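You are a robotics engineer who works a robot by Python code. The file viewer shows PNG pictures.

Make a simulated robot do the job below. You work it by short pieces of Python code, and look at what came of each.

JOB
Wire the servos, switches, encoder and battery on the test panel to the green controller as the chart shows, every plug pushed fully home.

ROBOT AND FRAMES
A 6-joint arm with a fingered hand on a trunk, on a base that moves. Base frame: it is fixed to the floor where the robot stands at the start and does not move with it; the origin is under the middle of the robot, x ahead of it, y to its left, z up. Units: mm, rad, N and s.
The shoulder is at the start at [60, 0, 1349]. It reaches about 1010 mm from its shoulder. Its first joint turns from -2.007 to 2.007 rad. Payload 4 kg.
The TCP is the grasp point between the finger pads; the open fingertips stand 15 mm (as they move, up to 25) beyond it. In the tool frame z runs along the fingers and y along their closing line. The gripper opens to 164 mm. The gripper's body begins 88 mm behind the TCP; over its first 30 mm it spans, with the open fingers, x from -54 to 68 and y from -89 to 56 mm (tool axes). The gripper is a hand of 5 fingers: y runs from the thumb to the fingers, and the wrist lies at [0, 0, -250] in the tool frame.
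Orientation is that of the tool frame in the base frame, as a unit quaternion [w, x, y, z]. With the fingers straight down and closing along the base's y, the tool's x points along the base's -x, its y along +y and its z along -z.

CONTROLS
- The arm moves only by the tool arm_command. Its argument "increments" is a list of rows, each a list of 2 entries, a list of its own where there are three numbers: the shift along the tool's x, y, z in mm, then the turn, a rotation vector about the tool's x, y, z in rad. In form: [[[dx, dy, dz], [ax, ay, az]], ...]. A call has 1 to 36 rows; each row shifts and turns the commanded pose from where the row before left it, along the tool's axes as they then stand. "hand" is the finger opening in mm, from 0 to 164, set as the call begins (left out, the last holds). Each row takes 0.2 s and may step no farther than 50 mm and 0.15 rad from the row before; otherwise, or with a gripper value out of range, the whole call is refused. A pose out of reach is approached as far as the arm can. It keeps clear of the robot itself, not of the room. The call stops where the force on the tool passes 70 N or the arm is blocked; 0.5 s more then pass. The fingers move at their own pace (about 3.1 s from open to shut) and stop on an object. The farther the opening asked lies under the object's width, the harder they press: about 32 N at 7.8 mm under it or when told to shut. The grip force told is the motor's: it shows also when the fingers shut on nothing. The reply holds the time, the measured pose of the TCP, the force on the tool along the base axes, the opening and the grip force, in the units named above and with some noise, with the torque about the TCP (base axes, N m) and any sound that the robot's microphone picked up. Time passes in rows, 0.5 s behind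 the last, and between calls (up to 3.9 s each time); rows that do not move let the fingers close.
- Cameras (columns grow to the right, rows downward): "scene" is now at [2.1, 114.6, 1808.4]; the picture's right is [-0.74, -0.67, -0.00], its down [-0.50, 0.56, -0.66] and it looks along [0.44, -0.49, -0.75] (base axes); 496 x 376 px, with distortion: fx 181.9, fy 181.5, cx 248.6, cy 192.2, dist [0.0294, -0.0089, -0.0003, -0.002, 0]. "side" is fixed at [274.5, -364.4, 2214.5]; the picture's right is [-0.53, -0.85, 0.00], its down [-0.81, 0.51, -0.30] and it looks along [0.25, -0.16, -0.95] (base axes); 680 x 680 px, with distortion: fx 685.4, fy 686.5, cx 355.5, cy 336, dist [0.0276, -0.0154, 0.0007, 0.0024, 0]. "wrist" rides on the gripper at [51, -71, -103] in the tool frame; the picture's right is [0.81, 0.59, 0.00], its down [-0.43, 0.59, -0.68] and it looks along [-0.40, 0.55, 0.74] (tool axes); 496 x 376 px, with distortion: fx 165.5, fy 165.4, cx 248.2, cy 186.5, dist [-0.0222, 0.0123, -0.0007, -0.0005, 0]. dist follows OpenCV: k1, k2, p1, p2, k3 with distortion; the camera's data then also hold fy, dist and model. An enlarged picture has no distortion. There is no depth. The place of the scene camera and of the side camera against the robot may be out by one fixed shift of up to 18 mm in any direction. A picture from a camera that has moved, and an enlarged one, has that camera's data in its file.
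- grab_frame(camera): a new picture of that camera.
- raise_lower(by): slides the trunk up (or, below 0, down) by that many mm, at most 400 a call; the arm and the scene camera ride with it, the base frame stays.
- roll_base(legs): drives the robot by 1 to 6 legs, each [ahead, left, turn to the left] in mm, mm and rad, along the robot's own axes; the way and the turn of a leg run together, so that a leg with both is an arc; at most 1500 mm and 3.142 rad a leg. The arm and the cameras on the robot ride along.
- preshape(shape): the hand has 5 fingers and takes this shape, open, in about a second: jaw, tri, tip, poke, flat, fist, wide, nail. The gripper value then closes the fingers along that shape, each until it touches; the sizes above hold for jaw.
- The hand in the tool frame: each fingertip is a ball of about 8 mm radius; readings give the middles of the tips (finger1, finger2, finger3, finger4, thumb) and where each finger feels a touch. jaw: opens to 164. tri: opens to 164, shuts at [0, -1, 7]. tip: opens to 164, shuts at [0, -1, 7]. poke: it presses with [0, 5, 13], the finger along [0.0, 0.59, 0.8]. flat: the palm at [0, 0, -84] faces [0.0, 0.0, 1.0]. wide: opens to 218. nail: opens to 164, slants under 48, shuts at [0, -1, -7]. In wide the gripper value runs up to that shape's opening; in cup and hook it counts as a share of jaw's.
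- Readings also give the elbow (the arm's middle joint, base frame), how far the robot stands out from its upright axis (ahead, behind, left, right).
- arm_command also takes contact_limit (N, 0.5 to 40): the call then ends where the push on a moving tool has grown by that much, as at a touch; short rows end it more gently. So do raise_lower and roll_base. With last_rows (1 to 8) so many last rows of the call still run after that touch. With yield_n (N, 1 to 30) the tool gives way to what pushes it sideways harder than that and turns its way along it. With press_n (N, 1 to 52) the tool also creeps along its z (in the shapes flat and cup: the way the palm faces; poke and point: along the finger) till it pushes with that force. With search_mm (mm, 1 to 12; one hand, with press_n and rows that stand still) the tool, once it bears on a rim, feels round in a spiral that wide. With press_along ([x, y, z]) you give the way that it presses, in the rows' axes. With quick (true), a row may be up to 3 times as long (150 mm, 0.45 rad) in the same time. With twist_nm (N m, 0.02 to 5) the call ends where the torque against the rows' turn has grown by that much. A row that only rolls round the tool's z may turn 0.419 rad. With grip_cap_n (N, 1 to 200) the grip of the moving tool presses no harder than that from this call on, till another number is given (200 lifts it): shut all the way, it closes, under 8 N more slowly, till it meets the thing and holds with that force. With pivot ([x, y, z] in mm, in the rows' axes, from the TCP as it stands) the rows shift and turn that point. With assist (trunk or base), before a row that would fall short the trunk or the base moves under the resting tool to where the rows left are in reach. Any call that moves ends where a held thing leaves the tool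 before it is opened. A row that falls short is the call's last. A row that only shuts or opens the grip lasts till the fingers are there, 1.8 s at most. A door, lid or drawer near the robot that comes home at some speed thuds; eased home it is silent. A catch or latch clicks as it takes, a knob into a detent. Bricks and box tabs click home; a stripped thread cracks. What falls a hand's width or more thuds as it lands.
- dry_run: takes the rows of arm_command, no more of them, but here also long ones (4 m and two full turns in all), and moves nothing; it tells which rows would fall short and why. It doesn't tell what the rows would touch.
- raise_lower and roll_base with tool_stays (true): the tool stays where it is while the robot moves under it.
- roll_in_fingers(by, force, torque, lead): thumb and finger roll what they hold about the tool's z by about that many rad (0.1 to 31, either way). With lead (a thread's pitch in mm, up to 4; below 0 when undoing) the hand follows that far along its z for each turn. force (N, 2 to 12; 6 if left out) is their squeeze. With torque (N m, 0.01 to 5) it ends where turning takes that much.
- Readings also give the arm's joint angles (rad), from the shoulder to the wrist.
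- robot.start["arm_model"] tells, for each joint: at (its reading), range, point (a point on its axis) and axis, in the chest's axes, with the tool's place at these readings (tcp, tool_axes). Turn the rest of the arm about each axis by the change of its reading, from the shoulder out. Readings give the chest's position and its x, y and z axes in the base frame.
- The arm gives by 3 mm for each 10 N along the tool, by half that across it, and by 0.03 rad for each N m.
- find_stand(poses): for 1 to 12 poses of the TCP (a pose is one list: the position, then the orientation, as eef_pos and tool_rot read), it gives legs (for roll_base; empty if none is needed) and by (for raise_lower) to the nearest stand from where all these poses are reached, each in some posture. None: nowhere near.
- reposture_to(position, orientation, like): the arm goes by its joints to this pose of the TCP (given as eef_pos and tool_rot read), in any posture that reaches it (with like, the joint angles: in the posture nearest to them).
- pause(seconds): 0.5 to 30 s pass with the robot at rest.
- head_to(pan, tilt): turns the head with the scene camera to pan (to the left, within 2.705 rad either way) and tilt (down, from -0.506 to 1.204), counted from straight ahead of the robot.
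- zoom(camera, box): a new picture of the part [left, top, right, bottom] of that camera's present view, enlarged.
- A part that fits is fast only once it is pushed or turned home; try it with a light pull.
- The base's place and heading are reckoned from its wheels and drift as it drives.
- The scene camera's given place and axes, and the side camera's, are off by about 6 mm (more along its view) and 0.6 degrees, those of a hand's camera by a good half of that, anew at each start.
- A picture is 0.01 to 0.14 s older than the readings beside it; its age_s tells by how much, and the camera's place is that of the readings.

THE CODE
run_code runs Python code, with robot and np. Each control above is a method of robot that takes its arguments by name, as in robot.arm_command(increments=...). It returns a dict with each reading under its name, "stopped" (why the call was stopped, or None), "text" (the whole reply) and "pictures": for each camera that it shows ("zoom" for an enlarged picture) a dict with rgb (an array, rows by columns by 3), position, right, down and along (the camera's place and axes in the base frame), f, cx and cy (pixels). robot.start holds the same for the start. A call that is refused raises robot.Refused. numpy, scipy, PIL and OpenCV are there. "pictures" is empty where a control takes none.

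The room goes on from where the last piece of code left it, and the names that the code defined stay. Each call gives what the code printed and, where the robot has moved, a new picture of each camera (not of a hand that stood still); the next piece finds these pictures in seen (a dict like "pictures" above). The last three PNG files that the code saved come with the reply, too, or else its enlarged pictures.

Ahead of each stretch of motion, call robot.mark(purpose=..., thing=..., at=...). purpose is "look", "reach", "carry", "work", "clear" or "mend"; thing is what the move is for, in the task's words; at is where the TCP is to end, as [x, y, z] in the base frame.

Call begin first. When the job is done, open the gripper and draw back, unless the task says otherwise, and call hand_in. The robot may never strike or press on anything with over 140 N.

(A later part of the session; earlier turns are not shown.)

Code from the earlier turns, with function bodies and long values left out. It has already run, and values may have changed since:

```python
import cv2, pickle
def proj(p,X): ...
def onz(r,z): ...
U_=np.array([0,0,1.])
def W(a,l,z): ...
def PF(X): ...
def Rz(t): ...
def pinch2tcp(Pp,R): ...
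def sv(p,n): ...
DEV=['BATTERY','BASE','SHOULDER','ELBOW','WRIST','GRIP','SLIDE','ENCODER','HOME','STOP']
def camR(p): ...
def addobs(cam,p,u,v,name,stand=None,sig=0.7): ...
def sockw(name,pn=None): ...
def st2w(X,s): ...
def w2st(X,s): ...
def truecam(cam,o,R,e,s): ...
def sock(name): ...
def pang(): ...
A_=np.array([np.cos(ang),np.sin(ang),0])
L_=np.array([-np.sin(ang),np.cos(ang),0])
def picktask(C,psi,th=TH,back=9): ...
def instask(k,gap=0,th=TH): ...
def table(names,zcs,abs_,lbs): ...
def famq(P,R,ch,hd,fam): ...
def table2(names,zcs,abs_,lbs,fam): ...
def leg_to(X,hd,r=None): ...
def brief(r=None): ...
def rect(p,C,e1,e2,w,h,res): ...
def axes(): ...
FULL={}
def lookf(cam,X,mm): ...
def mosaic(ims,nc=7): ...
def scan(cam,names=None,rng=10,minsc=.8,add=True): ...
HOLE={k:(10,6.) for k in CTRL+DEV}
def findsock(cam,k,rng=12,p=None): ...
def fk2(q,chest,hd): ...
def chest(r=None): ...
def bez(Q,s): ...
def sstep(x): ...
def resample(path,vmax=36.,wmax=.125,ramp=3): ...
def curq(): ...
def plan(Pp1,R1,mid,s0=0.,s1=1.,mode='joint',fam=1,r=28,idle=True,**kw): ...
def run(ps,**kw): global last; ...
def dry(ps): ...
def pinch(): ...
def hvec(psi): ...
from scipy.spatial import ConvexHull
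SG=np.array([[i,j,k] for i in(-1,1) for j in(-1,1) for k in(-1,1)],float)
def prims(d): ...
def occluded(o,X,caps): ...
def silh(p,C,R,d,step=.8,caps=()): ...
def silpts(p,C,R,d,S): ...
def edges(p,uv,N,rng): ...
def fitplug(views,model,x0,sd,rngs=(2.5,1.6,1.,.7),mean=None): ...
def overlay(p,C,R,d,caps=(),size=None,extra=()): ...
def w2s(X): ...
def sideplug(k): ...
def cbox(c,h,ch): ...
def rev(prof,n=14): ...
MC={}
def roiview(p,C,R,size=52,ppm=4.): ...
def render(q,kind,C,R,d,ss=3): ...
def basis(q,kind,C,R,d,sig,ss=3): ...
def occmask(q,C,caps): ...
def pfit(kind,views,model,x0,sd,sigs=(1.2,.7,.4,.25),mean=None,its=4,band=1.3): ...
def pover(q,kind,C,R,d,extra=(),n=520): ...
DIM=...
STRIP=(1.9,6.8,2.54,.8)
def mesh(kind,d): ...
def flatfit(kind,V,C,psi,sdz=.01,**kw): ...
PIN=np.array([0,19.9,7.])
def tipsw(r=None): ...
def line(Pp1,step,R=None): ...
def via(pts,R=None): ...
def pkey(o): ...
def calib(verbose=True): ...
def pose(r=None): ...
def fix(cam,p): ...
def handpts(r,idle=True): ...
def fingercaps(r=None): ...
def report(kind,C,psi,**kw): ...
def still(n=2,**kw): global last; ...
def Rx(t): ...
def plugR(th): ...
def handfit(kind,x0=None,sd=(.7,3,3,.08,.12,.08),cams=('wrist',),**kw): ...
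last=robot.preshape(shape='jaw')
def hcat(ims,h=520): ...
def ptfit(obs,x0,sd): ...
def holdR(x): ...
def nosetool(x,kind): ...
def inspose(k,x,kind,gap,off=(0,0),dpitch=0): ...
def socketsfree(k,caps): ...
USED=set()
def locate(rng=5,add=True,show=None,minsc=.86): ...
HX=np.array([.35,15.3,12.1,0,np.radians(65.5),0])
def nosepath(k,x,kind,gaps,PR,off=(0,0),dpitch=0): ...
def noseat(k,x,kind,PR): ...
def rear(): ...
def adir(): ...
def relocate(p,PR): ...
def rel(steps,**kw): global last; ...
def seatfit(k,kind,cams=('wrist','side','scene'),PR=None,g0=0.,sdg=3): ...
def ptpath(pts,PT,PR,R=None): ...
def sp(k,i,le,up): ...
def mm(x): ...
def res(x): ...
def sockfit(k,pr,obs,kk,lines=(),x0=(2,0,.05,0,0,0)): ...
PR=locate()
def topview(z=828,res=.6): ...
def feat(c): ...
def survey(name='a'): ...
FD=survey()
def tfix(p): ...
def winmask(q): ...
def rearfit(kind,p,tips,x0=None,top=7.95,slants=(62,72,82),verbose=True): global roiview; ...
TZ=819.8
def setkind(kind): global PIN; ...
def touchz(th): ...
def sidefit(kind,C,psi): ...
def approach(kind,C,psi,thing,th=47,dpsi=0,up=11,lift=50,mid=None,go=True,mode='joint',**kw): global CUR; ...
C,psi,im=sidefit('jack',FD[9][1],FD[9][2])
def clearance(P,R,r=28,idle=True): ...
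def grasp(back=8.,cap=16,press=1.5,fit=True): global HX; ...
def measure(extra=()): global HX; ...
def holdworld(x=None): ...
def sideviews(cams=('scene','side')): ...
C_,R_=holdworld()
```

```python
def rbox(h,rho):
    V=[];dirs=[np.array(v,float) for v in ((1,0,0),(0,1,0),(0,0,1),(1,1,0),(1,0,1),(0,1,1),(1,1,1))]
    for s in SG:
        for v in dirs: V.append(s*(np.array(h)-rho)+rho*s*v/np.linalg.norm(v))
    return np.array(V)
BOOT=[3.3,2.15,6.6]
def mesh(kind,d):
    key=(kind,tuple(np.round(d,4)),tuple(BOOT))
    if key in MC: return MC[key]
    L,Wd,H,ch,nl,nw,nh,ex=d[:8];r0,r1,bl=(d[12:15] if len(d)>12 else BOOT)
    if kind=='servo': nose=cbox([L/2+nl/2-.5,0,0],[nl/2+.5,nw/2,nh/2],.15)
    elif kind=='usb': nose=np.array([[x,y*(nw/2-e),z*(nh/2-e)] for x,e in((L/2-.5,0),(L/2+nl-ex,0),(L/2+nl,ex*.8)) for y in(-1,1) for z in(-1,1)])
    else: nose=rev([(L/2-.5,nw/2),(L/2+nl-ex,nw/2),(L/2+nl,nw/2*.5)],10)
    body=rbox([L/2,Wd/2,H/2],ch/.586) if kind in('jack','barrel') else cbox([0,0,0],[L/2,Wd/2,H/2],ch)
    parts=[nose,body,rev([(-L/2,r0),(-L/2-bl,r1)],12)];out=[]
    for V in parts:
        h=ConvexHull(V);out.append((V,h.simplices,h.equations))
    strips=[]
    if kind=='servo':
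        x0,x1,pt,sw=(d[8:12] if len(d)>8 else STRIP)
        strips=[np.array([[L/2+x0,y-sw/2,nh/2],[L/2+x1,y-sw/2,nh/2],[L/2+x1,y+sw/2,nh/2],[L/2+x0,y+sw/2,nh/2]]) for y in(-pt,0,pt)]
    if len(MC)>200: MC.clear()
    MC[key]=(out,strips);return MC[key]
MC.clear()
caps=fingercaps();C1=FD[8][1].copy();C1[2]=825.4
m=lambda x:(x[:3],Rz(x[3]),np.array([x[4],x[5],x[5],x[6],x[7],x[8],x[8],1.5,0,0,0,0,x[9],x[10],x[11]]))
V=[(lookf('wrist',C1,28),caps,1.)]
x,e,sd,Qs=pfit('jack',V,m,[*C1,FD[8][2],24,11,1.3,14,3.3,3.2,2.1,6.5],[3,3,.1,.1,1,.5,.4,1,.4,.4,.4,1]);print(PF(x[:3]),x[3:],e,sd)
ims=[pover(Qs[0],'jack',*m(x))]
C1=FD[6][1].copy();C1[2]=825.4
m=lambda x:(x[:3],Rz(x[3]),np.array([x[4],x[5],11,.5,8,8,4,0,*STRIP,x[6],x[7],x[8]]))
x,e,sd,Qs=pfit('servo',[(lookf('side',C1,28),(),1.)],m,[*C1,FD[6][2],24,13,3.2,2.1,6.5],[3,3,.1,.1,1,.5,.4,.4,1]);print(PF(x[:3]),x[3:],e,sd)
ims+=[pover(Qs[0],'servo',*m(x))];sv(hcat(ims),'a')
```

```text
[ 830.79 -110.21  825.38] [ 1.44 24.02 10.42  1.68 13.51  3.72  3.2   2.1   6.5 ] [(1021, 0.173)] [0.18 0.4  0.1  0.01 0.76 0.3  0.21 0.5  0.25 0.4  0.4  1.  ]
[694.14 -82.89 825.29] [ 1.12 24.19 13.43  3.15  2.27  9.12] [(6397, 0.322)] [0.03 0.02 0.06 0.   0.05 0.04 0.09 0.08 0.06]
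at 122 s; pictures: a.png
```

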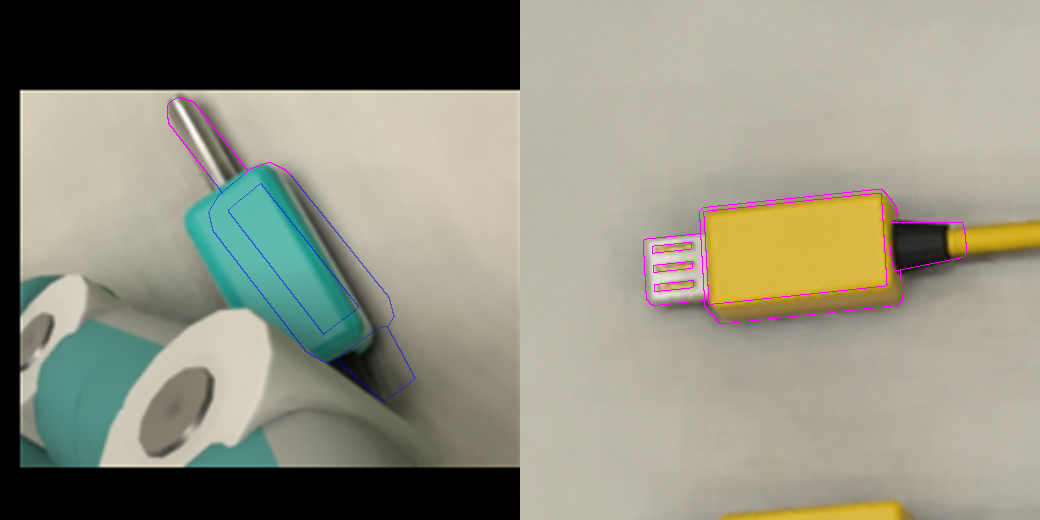

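```python
_mesh=mesh
CORD=rev([(-12-6.6,1.68),(-12-12.5,1.68)],10);_h=ConvexHull(CORD);CORDM=(CORD,_h.simplices,_h.equations)
def render(q,kind,C,R,d,ss=3):
    n=q['rgb'].shape[0];parts,strips=mesh(kind,d);parts=parts+[CORDM];oc=R.T@(q['position']-C)
    lab=np.zeros((n*ss,n*ss),np.uint16);lut=np.zeros((400,14),np.float32);lut[0,13]=1;li=1
    order=[0,1,2,3] if oc[0]<-d[0]/2-6 else ([3,2,1,0] if oc[0]>d[0]/2 else ([0,1,3,2] if oc[0]<-d[0]/2 else [0,3,2,1]))
    def px(V): return np.round(((proj(q,C+V@R.T)+.5)*ss-.5)*16).astype(np.int32)
    for m in order:
        V,F,E=parts[m];uv=px(V);b=4*(1 if m==3 else m)
        for j in np.nonzero(E[:,:3]@oc+E[:,3]>0)[0]:
            e=E[j]
            if m==3 and abs(e[0])>.9: continue
            cv2.fillConvexPoly(lab,uv[F[j]],li,8,4);lut[li,b]=1;lut[li,b+1:b+4]=e[:3];li=min(li+1,398)
        if m==0 and oc[2]>3:
            lut[399,12]=1
            for S in strips: cv2.fillConvexPoly(lab,px(S),399,8,4)
    return lab,lut
def pfit(kind,views,model,x0,sd,sigs=(1.2,.7,.4,.25),mean=None,its=4,band=1.3,prior=None,rv=None):
    x=np.array(x0,float);sd=np.array(sd,float);mean=x.copy() if mean is None else np.array(mean,float)
    C,R,d=model(x);Qs=[]
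    for p,caps,wt in views:
        q=(rv or roiview)(p,C,R);q['ok']&=~occmask(q,C,caps)
        u,v=proj(q,C-R[:,0]*26);mk=np.zeros(q['ok'].shape,np.uint8);cv2.circle(mk,(int(u),int(v)),int(3.6*q['ppm']),1,-1);q['ok']&=mk==0
        Qs.append((q,wt))
    def mv(x2):
        C2,R2,d2=model(x2);return np.linalg.norm(C2-C)+15*np.linalg.norm(R2-R)/1.41+np.abs(d2-d).sum()/1.5
    EY=np.eye(len(x));st=np.array([.2*1e-3*sd[i]/max(mv(x+1e-3*sd[i]*EY[i]),1e-9) for i in range(len(x))]);st=np.minimum(st,sd)
    for sg in sigs:
        for it in range(its):
            Hs=np.diag(1/sd**2);g=-(x-mean)/sd**2;info=[]
            if prior:
                f0=np.array(prior(x));Jp=np.array([(np.array(prior(x+st[i]*.1*EY[i]))-f0)/(st[i]*.1) for i in range(len(x))]);Hs=Hs+Jp@Jp.T;g=g-Jp@f0
            for q,wt in Qs:
                s0=max(.6*q['k'],.6);s=max(sg*q['ppm'],s0+.15);ok=q['ok'].astype(np.float32)
                I=q['rgb'].astype(np.float32);lg=np.log(I+15);lum=lg.mean(2,keepdims=True);I=(lg-lum)*2+lum*.6
                sb=np.sqrt(s*s-s0*s0);I=cv2.GaussianBlur(I*ok[...,None],(0,0),sb)/np.maximum(cv2.GaussianBlur(ok,(0,0),sb),1e-3)[...,None]
                B=basis(q,kind,*model(x),s);fg=1-B[...,13]
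                dist=cv2.distanceTransform((fg<.5).astype(np.uint8),cv2.DIST_L2,3)
                M=(dist<(band+1.5*sg)*q['ppm'])&(cv2.GaussianBlur(ok,(0,0),s)>.85)
                if M.sum()<50: info.append(None);continue
                vv,uu=np.nonzero(M);u_=(uu-uu.mean())/60;v_=(vv-vv.mean())/60
                def des(B):
                    b=B[M];bg=b[:,13];return np.column_stack([b,bg*u_,bg*v_,bg*u_*u_,bg*v_*v_,bg*u_*v_,b[:,4]*u_,b[:,4]*v_])
                A=des(B);y=I[M];w=np.ones(len(y));reg=np.diag([.01,1,1,1]*3+[.05,.001,.05,.05,.3,.3,.3,3,3])*.5
                for k in range(3):
                    Ai=np.linalg.inv((A.T*w)@A+reg);co=Ai@((A.T*w)@y);e=y-A@co;en=np.linalg.norm(e,axis=1);sc=max(np.median(en)*2.5,.05);w=1/(1+(en/sc)**2)**.5
                J=[]
                for i in range(len(x)):
                    dx=st[i]*EY[i]*max(1,sg/.5);j=(des(basis(q,kind,*model(x+dx),s))-A)@co/dx[i]
                    J.append((j-A@(Ai@((A.T*w)@j))).ravel())
                J=np.array(J);ww=np.repeat(w,3)*wt/(sc**2*4*np.pi*s*s)
                Hs=Hs+(J*ww)@J.T;g=g+(J*ww)@e.ravel();info.append((int(M.sum()),round(float(np.sqrt(np.mean(en**2))),3)))
            dx=np.linalg.solve(Hs,g);m_=np.abs(dx/st).max()*.2
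            x=x+dx*min(1,2.5*sg/max(m_,1e-9))
            if m_<.04: break
    return x,info,np.sqrt(np.diag(np.linalg.inv(Hs))),[q for q,_ in Qs]
def lowest(kind,C_,R_): return min((C_+V@R_.T)[:,2].min() for V,_,_ in mesh(kind,DIM[kind])[0])
def rearfit(kind,p,tips,table=False,x0=None,sds=.03,points=(),wt=.4):
    "held plug in the tool frame: centre, roll, slant, yaw"
    q0=tfix(p);P,R=pose();t=np.array(tips);F=((t[0]+t[3])/2+np.array([0,2.5,7.]))/2;H=DIM[kind][2]
    m=lambda x:(x[:3],holdR(x),DIM[kind])
    def prior(x):
        C_,R_,_=m(x);o=[((F-C_)@R_[:,2]-H/2-7.9)/.7,((C_-R_[:,0]*7)[0]-.1-.3*(t[1,0]+t[2,0])/2)/.35]
        if table: o.append((lowest(kind,P+R@C_,R@R_)-TZ)/.4)
        for pic,X,uv,s in points: 
            Y=P+R@(C_+R_@np.array(X));o+=list((proj(pic,Y)-uv)/pic['f']*np.linalg.norm(Y-pic['position'])/s)
        return o
    def rv(p,C,R):
        q=roiview(p,C-R[:,0]*13,R,size=34,ppm=5.5);q['ok']&=winmask(q)
        u,v=proj(q,t[2]+[3,0,0]);mk=np.zeros(q['ok'].shape,np.uint8);cv2.circle(mk,(int(u),int(v)),int(5.5*q['ppm']),1,-1);q['ok']&=mk==0
        return q
    sl=np.radians(64) if x0 is None else x0[4];best=[];mean=np.array([0,15,12,0,sl,0 if x0 is None else x0[5]]);sd=[2,5,5,.04,.15 if x0 is None else sds,.02]
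    for f0 in ((-2,0,2,4) if x0 is None else (0,)):
        y0=np.r_[np.array([0,15.3,12.1])+f0*plugR(sl)[:,0],0,sl,0] if x0 is None else np.array(x0)
        y,e,s_,Qs=pfit(kind,[(q0,(),wt)],m,y0,sd,sigs=(.9,.5),its=3,mean=mean,prior=prior,rv=rv);best.append((e[0][1] if e[0] else 9,y))
    best.sort(key=lambda b:b[0])
    x,e,s_,Qs=pfit(kind,[(q0,(),wt)],m,best[0][1],sd,sigs=(.35,.2),mean=mean,prior=prior,rv=rv)
    print('hold',x[:3],'roll,slant,yaw',np.degrees(x[3:]),'nose',nosetool(x,kind),'priors',np.array(prior(x)),e)
    return x,pover(Qs[0],kind,*m(x))
def measure(table=False,views=('scene','side'),**kw):
    global HX,REAR
    p=rear();HX,im=rearfit(CUR['kind'],p,last['fingertips'],table=table,**kw);REAR=p
    sv(hcat([im,p]+(sideviews(views)[::2] if views else []),380),'a')
DIM['jack']=np.array([24,11,11,1.35,14,3.3,3.3,1.5])
measure(True)
```

```text
hold [-0.25 13.35 13.  ] roll,slant,yaw [-0.33 61.08  0.52] nose [-0.48  0.78 35.76] priors [-0.87 -0.17 -0.33] [(1966, 0.263)]
at 122 s; pictures: a.png
```

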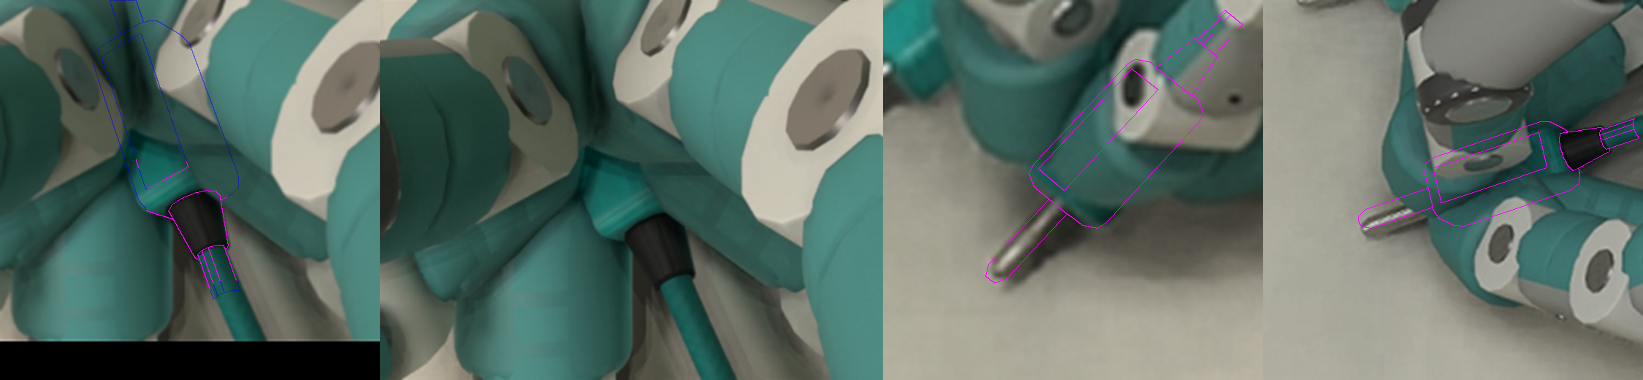

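```python
p0=pinch();R0=pose()[1];T=W(725,125,TZ+70)
ps=plan(T,R0,[p0+45*U_,p0+55*U_+70*L_-25*A_],mode='slerp',idle=False,r=14,vmax=34)
if dry(ps):
    robot.mark(purpose='carry',thing='teal jack lead to controller socket A',at=inspose('A',HX,'jack',-14)[0].tolist());run(ps)
    old=REAR;measure(x0=HX);sv(hcat([old,REAR],380),'b')
    FD=survey('c')
```

```text
plan: 11 rows, margin 0.14 (end 0.43), max dq 0.01, table 1.1 (mid 13.6), panel 17.6, pitch -3..-3, q end [-0.07  0.77  0.    1.75  1.07  0.98  0.78]
every row is in reach
t 125.3 stop None tcp [723.07 132.27 909.83] F [ 0.55 -0.32  0.4 ] open 3.4 ff 15.5 q [-0.065, 0.766, 0.0, 1.745, 1.063, 0.988, 0.784]
    torque: [0.01, 0.0, 0.01]
    fingertips: [[8.3, 1.7, 6.0], [10.8, 12.2, 4.1], [-12.3, 13.5, 4.2], [-7.6, 2.6, 6.0], [0.4, -3.3, 6.3]]
    touch: [-, -, [-8.2, 10.7, 4.5], -, -]
hold [-0.75 13.7  13.01] roll,slant,yaw [ 1.75 62.87  1.72] nose [-1.53  1.85 36.14] priors [-0.41 -1.18] [(1975, 0.274)]
0 red [641. 111.] 71
1 red [604. 124.] 77
2 blk [ 691. -397.] -83
3 blk [ 522. -172.] -123
4 blk [ 487. -151.] -117
5 blk [462. -21.] 150
6 yel [694. -83.] 84
7 yel [654. -79.] 84
8 teal [853. -71.] 18
9 blue [ 761. -274.] -51
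10 blue [ 737. -294.] -51
11 brown [ 710. -276.] 126
12 brown [ 689. -263.] 106
13 grey [813.  99.] 63
14 grey [610. -23.] -118
15 grey [595. 137.] 30
16 grey [ 570. -279.] 149
17 green [ 895. -264.] -1
18 green [ 897. -488.] -53
19 purp [ 812. -487.] -76
20 purp [ 751. -537.] -93
21 org [ 535. -356.] 175
22 org [ 492. -375.] 137
at 125 s; pictures: scene, wrist, side, a.png, b.png, c.png
```

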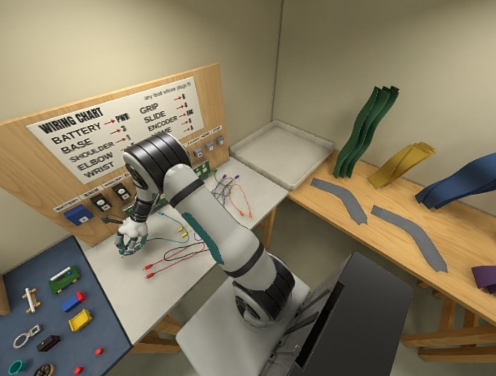

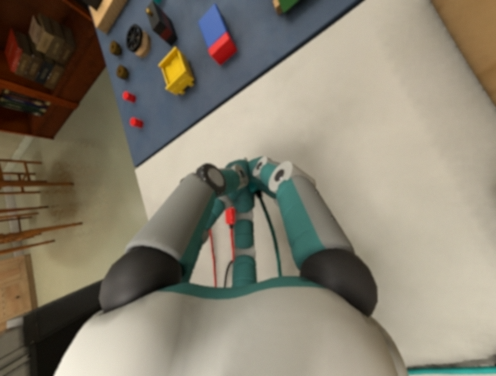

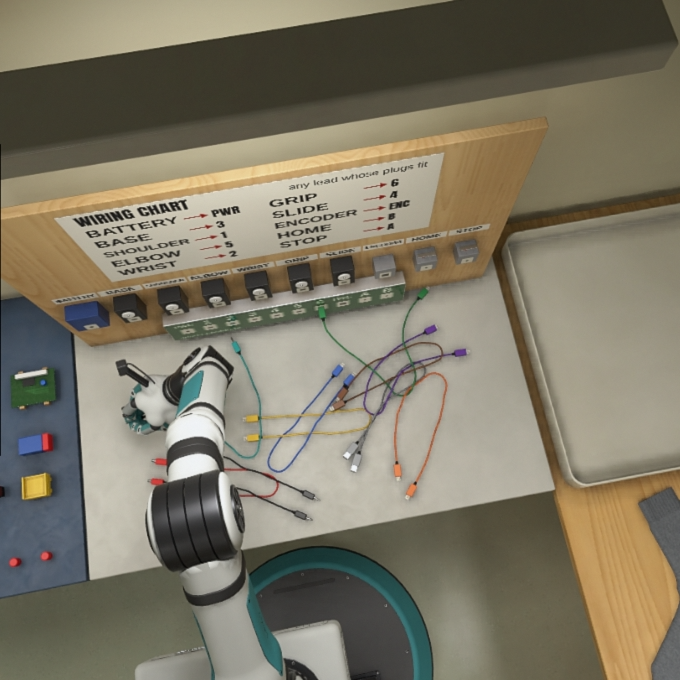

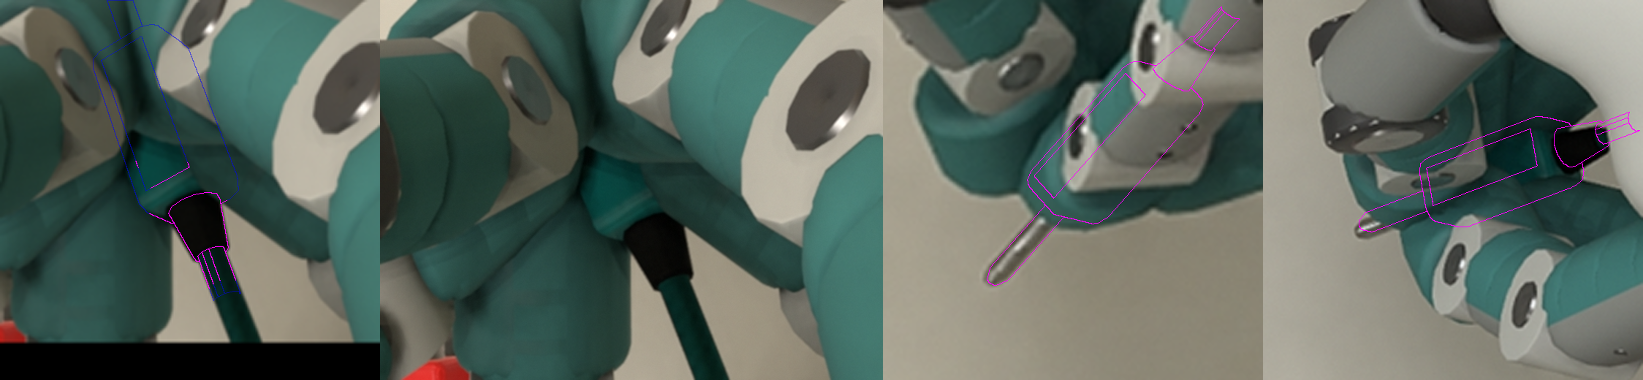

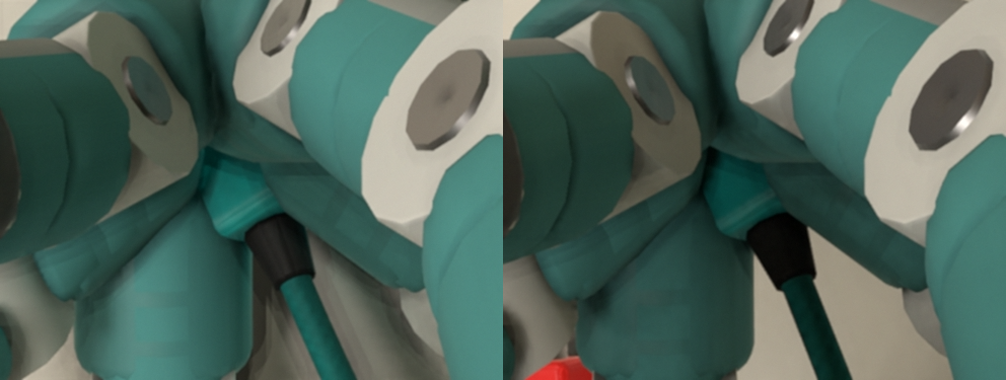

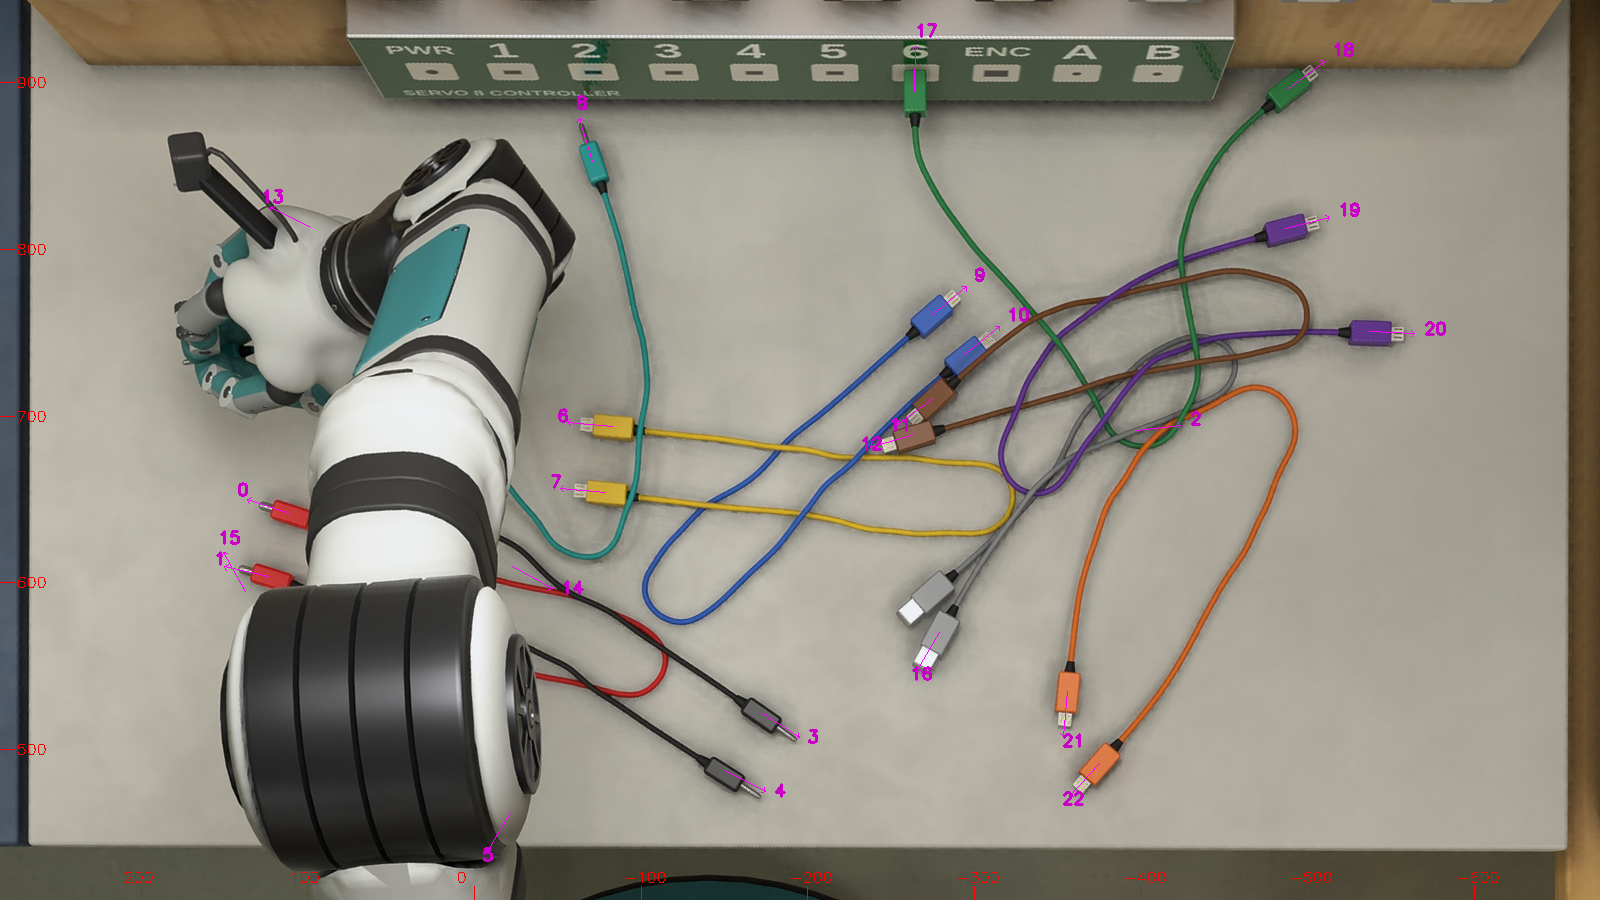

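```python
C_,R_=holdworld();QS={}
for c_ in ('scene','side'):
    p=lookf(c_,C_+5*R_[:,0],20);q=roiview(p,C_+2*R_[:,0],R_,size=52,ppm=14);QS[c_]=q
    print(c_,q['rgb'].shape,'tip',proj(q,C_+25.5*R_[:,0]),'boot end',proj(q,C_-18.6*R_[:,0]),'ppm',q['ppm'])
sv(np.hstack([QS['scene']['rgb'],QS['side']['rgb']]),'a')
```

```text
scene (728, 728, 3) tip [175.71 575.36] boot end [575.96 123.81] ppm 11.839218048826927
side (728, 728, 3) tip [153.31 443.33] boot end [606.94 271.04] ppm 11.9643432660949
at 125 s; pictures: a.png
```

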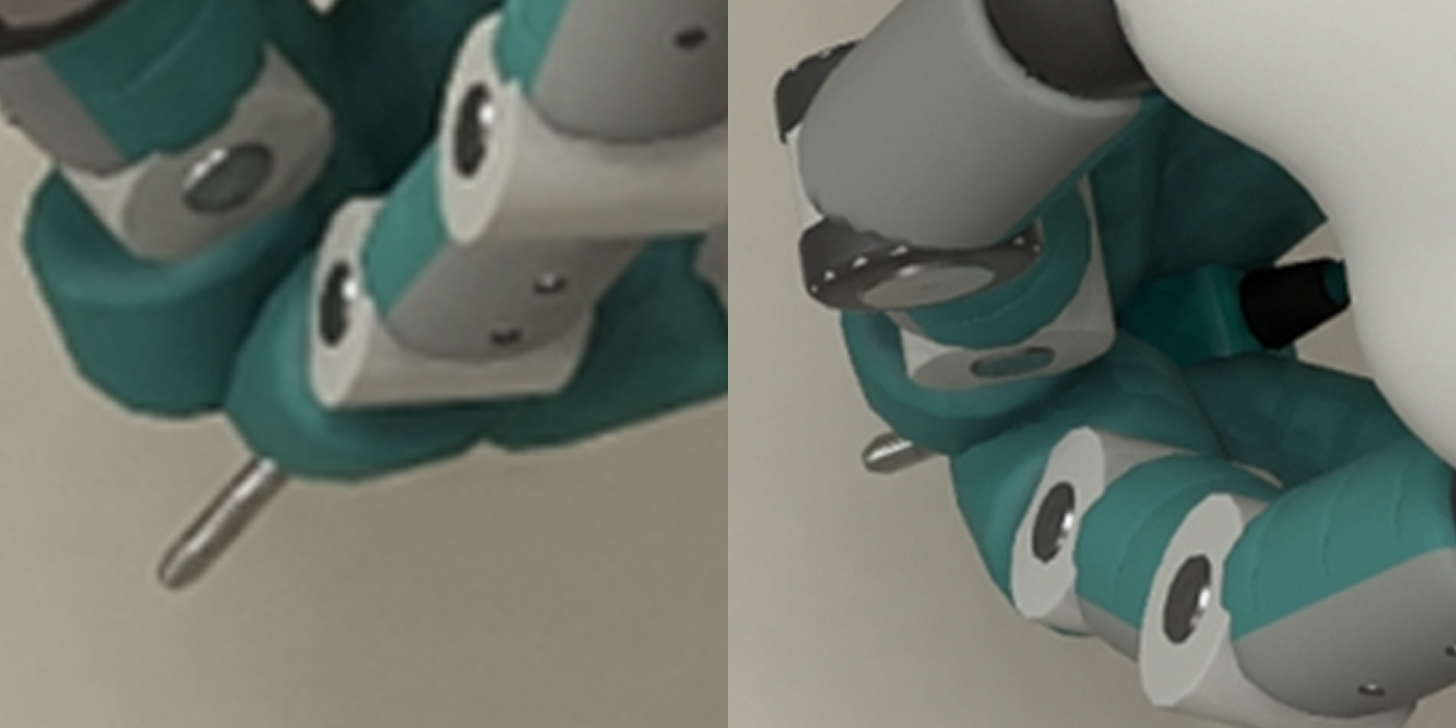

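```python
def carry(k,mid=None,gap=7,go=True,mode='joint',**kw):
    global PR
    kind=CUR['kind'];P1,R1=inspose(k,HX,kind,gap);T=P1+R1@PIN;p0=pinch();CUR['k']=k
    mid=mid(p0,T) if mid else [p0+110*U_,T-110*A_+50*U_]
    ps=plan(T,R1,mid,mode=mode,idle=False,r=14,**{'s0':.1,'s1':.86,'vmax':36,**kw})
    if dry(ps) and go:
        robot.mark(purpose='carry',thing=CUR['thing']+' to socket '+k,at=inspose(k,HX,kind,-DIM[kind][4])[0].tolist());run(ps)
        PR=locate();noseat(k,HX,kind,PR);compare()
    return ps
def compare():
    "how far the plug's rear has moved in the wrist picture since the hold was measured"
    p=rear();q0=tfix(REAR);q1=tfix(p);C_=HX[:3];R_=holdR(HX)
    a0=roiview(q0,C_-R_[:,0]*17,R_,size=20,ppm=10);a1=roiview(q1,C_-R_[:,0]*17,R_,size=20,ppm=10)
    ims=[pover(q,CUR['kind'],C_,R_,DIM[CUR['kind']],n=380) for q in (a0,a1)]
    sv(hcat(ims+[lookf('side',pinch(),40)],380),'a')
ps=carry('A',mid=lambda p0,T:[p0+150*U_-30*A_-60*L_,W(680,-300,1050),T-90*A_+20*U_],s0=0.05)
```

```text
plan: 21 rows, margin 0.27 (end 0.43), max dq 0.03, table 62.4 (mid 76.3), panel 17.7, pitch -3..13, q end [0.55 0.81 0.   1.87 2.43 0.72 0.3 ]
every row is in reach
t 130.5 stop None tcp [ 840.77 -357.79  913.43] F [ 0.67  0.47 -0.8 ] open 3.3 ff 16.3 q [0.55, 0.812, 0.0, 1.873, 2.442, 0.719, 0.293]
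    torque: [-0.01, -0.02, 0.02]
    fingertips: [[8.0, 2.6, 5.3], [10.8, 12.2, 4.1], [-12.3, 13.5, 4.2], [-7.1, 3.3, 5.8], [0.0, -3.7, 6.2]]
    touch: [-, -, [-8.3, 10.0, 5.3], -, -]
located by ['1', 'B', 'SLIDE'] shift [ 0.36 -0.2  -0.2 ] turn mrad [-0.46 -0.26 -0.81] sd [0.16 0.12 0.15] chi 0.1
nose in, left, up [-8.19 -2.31 -0.81] yaw, pitch [-0.24  0.14]
at 131 s; pictures: scene, wrist, side, a.png
```

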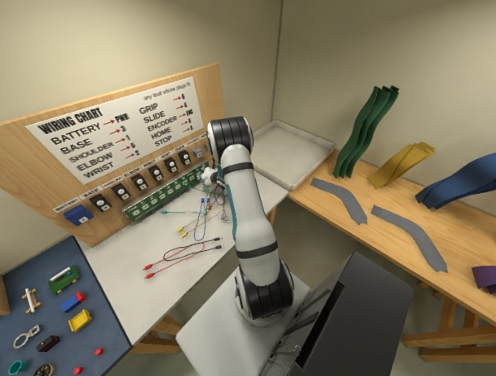

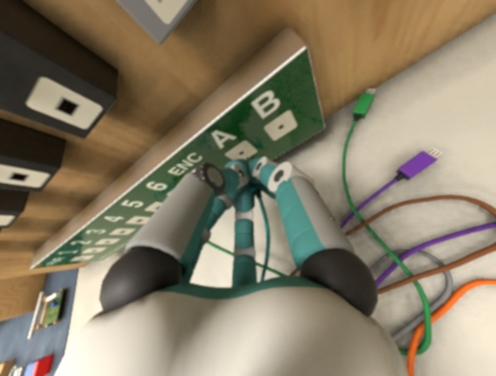

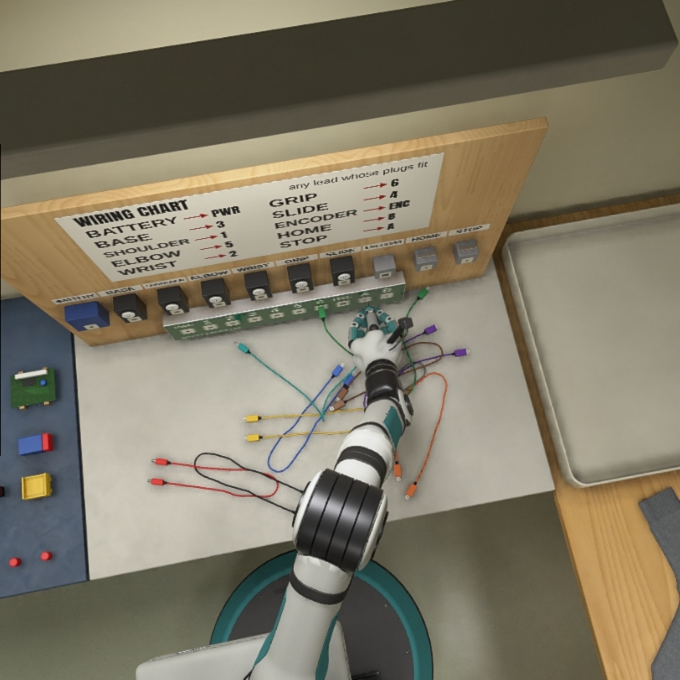

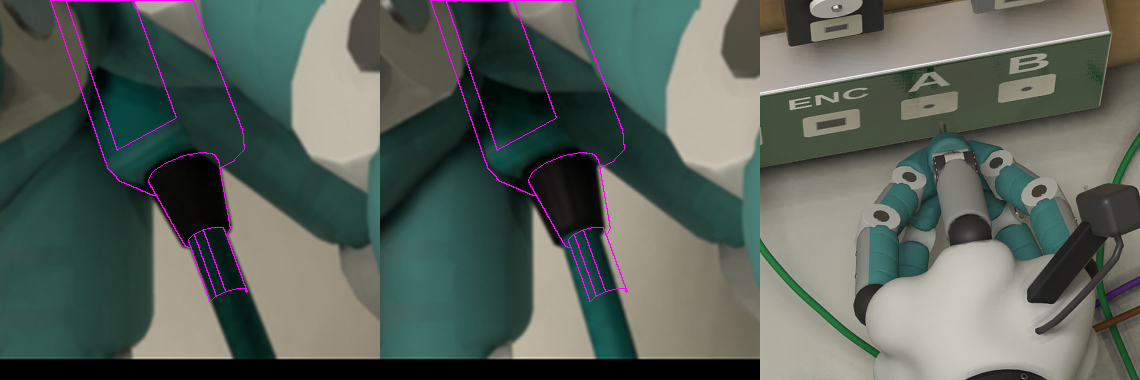

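```python
def noseview(k,cam='side',half=14):
    a,l=axes();S=sock(k);N=PR[0]+PR[1]@nosetool(HX,CUR['kind'])
    p=lookf(cam,S-6*a,20);im,xs,ys=rect(p,S-6*a,-l,-a,2*half,2*half,.06)
    for X,col in ((onz((p['position'],N-p['position']),S[2]),(255,0,255)),(S,(255,0,0))):
        d=X-(S-6*a);cv2.drawMarker(im,(int(round((-d@l-xs[0])/.06)),int(round((-d@a-ys[0])/.06))),col,cv2.MARKER_CROSS,16,1)
    return im
x2,im=rearfit('jack',rear(),last['fingertips'],x0=HX)
sv(hcat([noseview('A'),im],466),'a')
```

```text
hold [-0.65 13.91 12.89] roll,slant,yaw [ 0.42 66.05  1.37] nose [-1.27  3.36 36.65] priors [-0.69 -1.02] [(2043, 0.41)]
at 131 s; pictures: a.png
```

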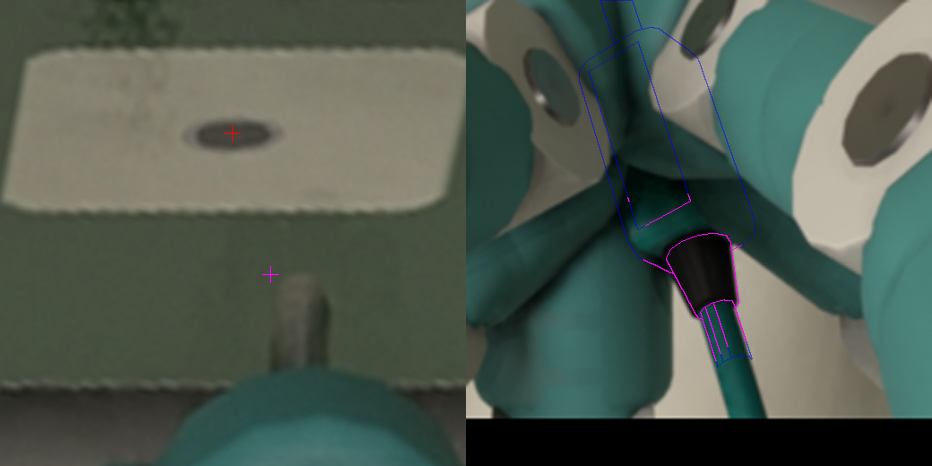

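```python
HX=np.array([-.4,13.7,13.,0,np.radians(62.5),np.radians(-1.4)])
def feed(limit=4,off=(0,0)):
    global PR
    k,kind=CUR['k'],CUR['kind'];nl=DIM[kind][4];g0=-noseat(k,HX,kind,PR)[0]
    robot.mark(purpose='work',thing=CUR['thing']+' into socket '+k,at=inspose(k,HX,kind,-nl)[0].tolist())
    gaps=[g for g in (5,3.5) if g<g0-.8]+[2.3,1.2,0,-1.2]+list(np.arange(-2.5,-nl-1.6,-1.5))
    run(nosepath(k,HX,kind,gaps,PR,off=off),contact_limit=limit)
    PR=locate();return noseat(k,HX,kind,PR)
d=feed();sv(hcat([noseview('A'),rear()],400),'a')
```

```text
nose in, left, up [-8.26 -4.07 -0.59] yaw, pitch [-3.35  0.6 ]
t 133.8 stop stopped in row 14: the force on the tool changed by as much as was asked; the commanded pose now lies on the row's line, as far along as the tool got tcp [ 858.12 -355.58  913.7 ] F [ 0.04 -0.95 -0.5 ] open 3.3 ff 16.5 q [0.555, 0.84, 0.0, 1.796, 2.3, 0.7, 0.419]
    torque: [0.03, -0.01, 0.0]
    fingertips: [[6.5, 3.9, 6.3], [11.6, 13.2, 5.2], [-12.3, 13.5, 4.2], [-7.1, 3.3, 5.8], [0.0, -3.7, 6.2]]
    stopped in row 14: the force on the tool changed by as much as was asked; the commanded pose now lies on the row's line, as far along as the tool got
located by ['SLIDE'] shift [ 0.07 -0.09 -0.16] turn mrad [ 0.02  0.04 -0.02] sd [0.88 0.52 0.17] chi 0.01
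nose in, left, up [ 8.68  0.54 -0.57] yaw, pitch [-0.15  0.02]
at 134 s; pictures: scene, wrist, side, a.png
```

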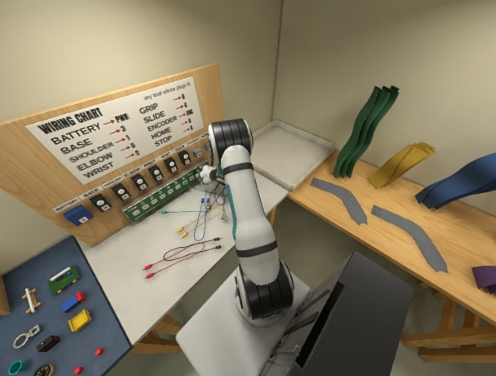

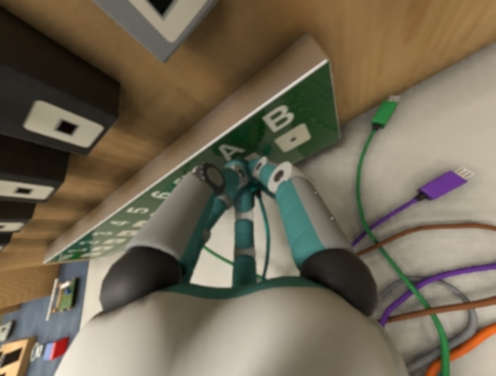

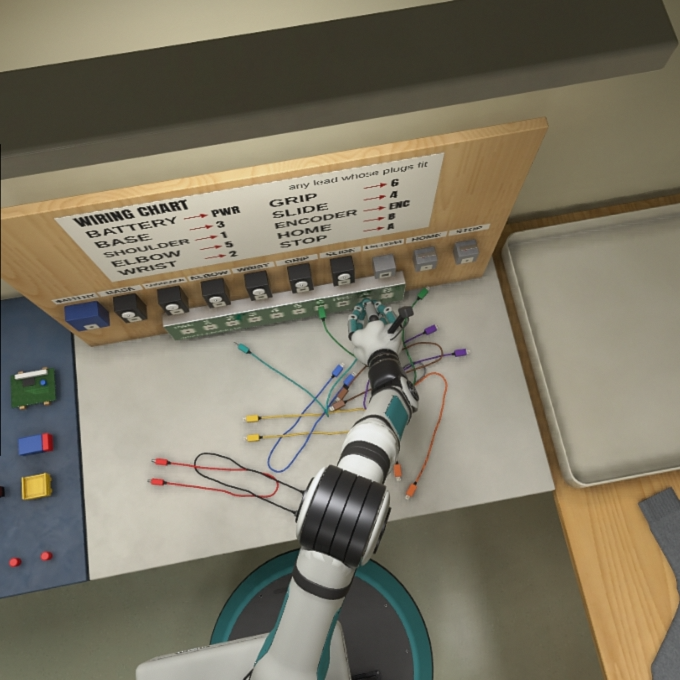

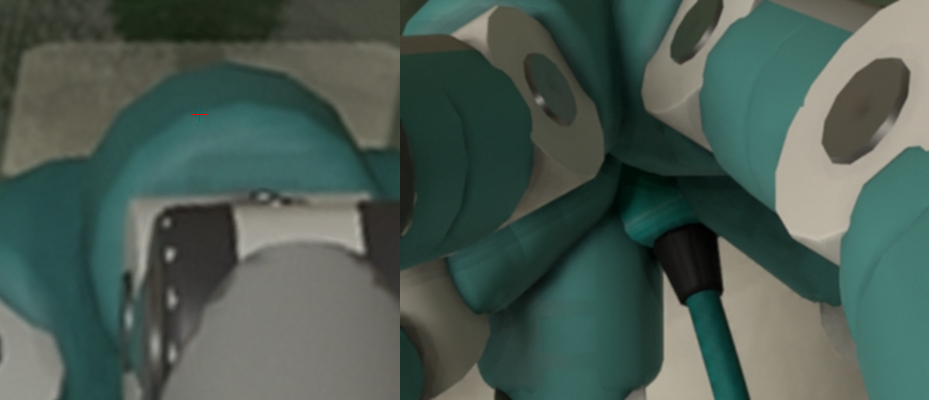

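```python
def push(limit=13,extra=5,off=(0,0)):
    global PR
    k,kind=CUR['k'],CUR['kind'];nl=DIM[kind][4];d0=noseat(k,HX,kind,PR)[0]
    gaps=-np.arange(d0+1.3,nl+extra+.1,1.3)
    run(nosepath(k,HX,kind,gaps,PR,off=off),contact_limit=limit)
    PR=locate();return noseat(k,HX,kind,PR)
d=push();sv(hcat([rear()],400),'a')
```

```text
nose in, left, up [ 8.68  0.54 -0.57] yaw, pitch [-0.15  0.02]
t 136.1 stop stopped in row 8: the force on the tool changed by as much as was asked; the commanded pose now lies on the row's line, as far along as the tool got tcp [ 862.34 -356.26  913.41] F [-2.93  0.37 -0.1 ] open 3.4 ff 16.5 q [0.553, 0.846, 0.0, 1.778, 2.281, 0.691, 0.44]
    torque: [0.04, -0.01, 0.03]
    fingertips: [[6.5, 3.9, 6.3], [11.6, 13.2, 5.2], [-12.3, 13.5, 4.2], [-7.1, 3.3, 5.8], [0.0, -3.7, 6.2]]
    stopped in row 8: the force on the tool changed by as much as was asked; the commanded pose now lies on the row's line, as far along as the tool got
located by ['SLIDE'] shift [-0.22  0.16 -0.13] turn mrad [-0.1  -0.04  0.05] sd [0.88 0.55 0.17] chi 0.02
nose in, left, up [12.53  0.43 -0.96] yaw, pitch [ 0.25 -0.19]
at 136 s; pictures: scene, wrist, side, a.png
```

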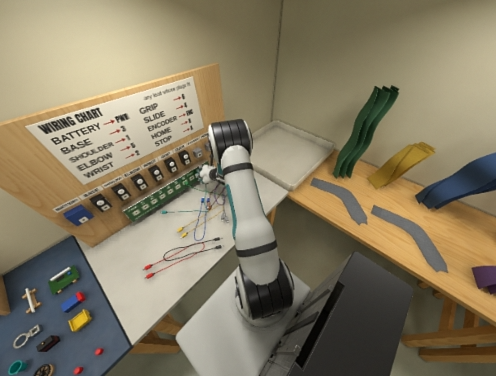

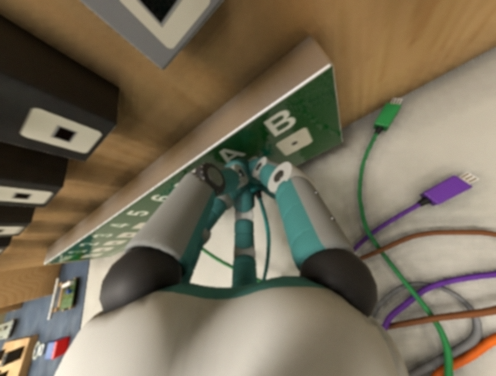

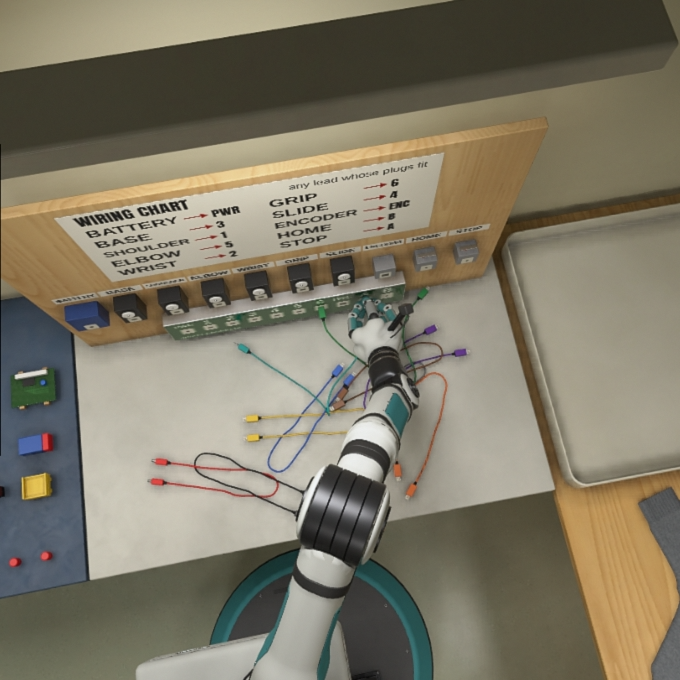

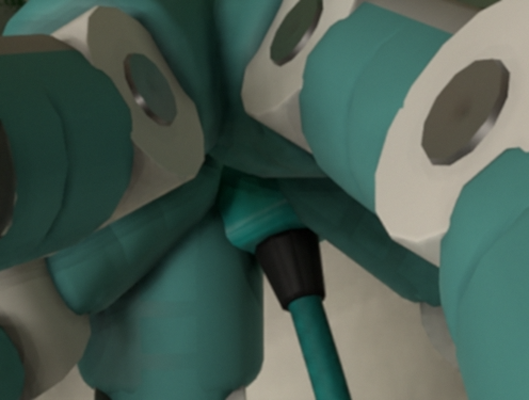

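```python
def socketsfree(k,caps):
    p=fix('wrist',FULL[('wrist',last['clock'])]);a,l=axes();hw,hh=HOLE[k]
    X=np.array([sock(k)+i*(hw/2+1.5)*l+j*(hh/2+1.5)*U_ for i in(-1,0,1) for j in(-1,0,1)])
    uv=proj(p,X)
    if ((X-p['position'])@p['along']).min()<15 or uv.min()<1 or uv[:,0].max()>494 or uv[:,1].max()>374: return False
    if uv[:,1].max()>283 and 60<uv[:,0].mean()<400: return False
    return not occluded(p['position'],X,[(A,B,r_-1) for A,B,r_ in caps]).any()
PR=locate(add=False,minsc=.7,show='b');
d=push(limit=18,extra=8);sv(hcat([rear()],400),'a')
```

```text
located by ['1', 'GRIP', 'SLIDE'] shift [-0.08  0.31 -0.15] turn mrad [-0.57 -0.21 -0.79] sd [0.59 0.34 0.13] chi 0.08
nose in, left, up [12.67  0.55 -0.96] yaw, pitch [ 0.2  -0.17]
t 137.8 stop None tcp [ 865.99 -355.61  914.54] F [-12.75   0.56  -0.3 ] open 3.4 ff 16.7 q [0.546, 0.852, 0.0, 1.763, 2.281, 0.677, 0.445]
    torque: [0.09, 0.16, 0.0]
    fingertips: [[6.5, 3.9, 6.3], [10.9, 12.5, 4.8], [-12.3, 13.5, 4.2], [-7.1, 3.3, 5.8], [0.0, -3.7, 6.2]]
    touch: [-, [6.6, 11.0, 5.5], [-8.2, 10.8, 4.2], -, -]
    heard: snap
located by ['SLIDE'] shift [ 0.29 -0.27 -0.27] turn mrad [ 0.1   0.1  -0.06] sd [0.89 0.58 0.18] chi 0.03
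nose in, left, up [16.63  0.54 -0.08] yaw, pitch [ 0.2 -0.4]
at 138 s; pictures: scene, wrist, side, b.png, a.png
```

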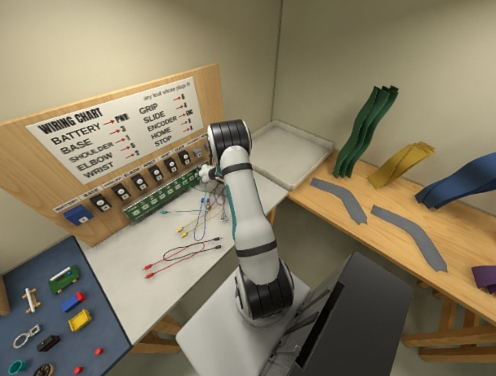

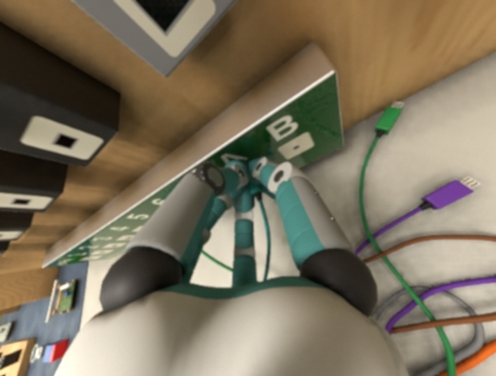

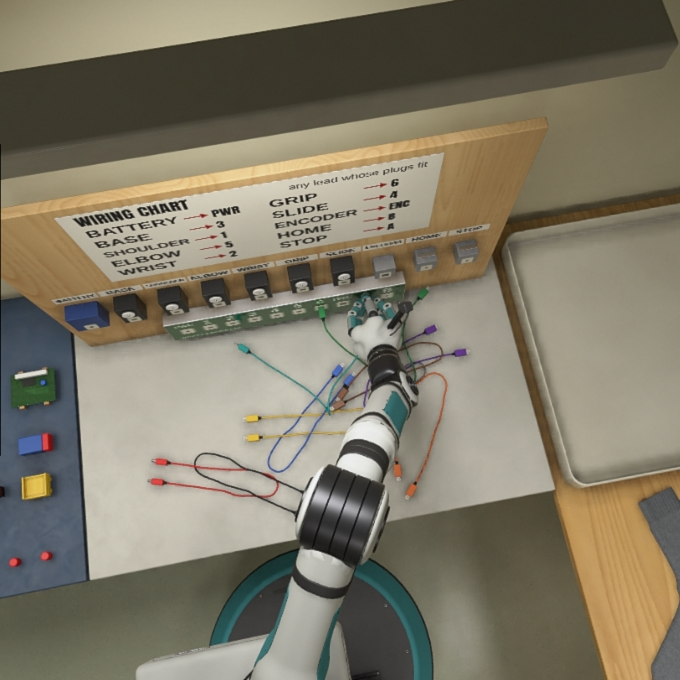

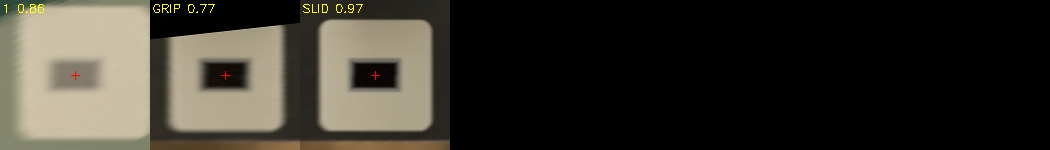

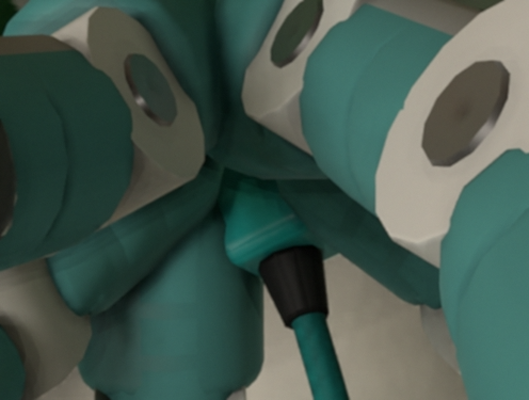

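```python
rel([(-3,0,0),(-2.6,0,0),(-1.6,0,0),(0,0,0),(0,0,0)])
if last['stopped']: rel([(-1.3,0,0),(-1,0,0),(0,0,0),(0,0,0)])
robot.mark(purpose='clear',thing='teal jack lead in socket A',at=(pose()[0]-70*A_+60*U_).tolist())
rel([(1.2,0,0),(0,0,0),(0,0,0)],grip_cap_n=1)
sv(hcat([rear()],400),'a')
```

```text
t 138.8 stop None tcp [ 865.54 -355.51  914.46] F [-0.47  0.67 -2.8 ] open 3.4 ff 15.7 q [0.55, 0.846, 0.0, 1.775, 2.288, 0.691, 0.431]
    mean force: [-0.46, 0.72, -2.05]
    torque: [0.02, 0.03, 0.04]
    fingertips: [[6.5, 3.9, 6.3], [11.4, 13.1, 5.9], [-12.3, 13.5, 4.2], [-7.1, 3.3, 5.8], [0.0, -3.7, 6.2]]
t 139.9 stop None tcp [ 865.35 -357.17  916.29] F [-2.81  1.17 -0.8 ] open 3.4 ff 1.4 q [0.55, 0.846, 0.0, 1.773, 2.286, 0.689, 0.435]
    mean force: [-1.97, 1.84, -1.06]
    torque: [0.03, 0.03, -0.01]
    fingertips: [[9.6, 2.7, 7.2], [12.4, 15.5, 6.2], [-13.2, 15.4, 5.3], [-8.8, 1.8, 6.6], [0.2, -4.5, 7.3]]
    touch: [-, [8.3, 11.9, 6.4], [-8.1, 13.0, 6.5], -, -]
at 140 s; pictures: scene, wrist, side, a.png
```

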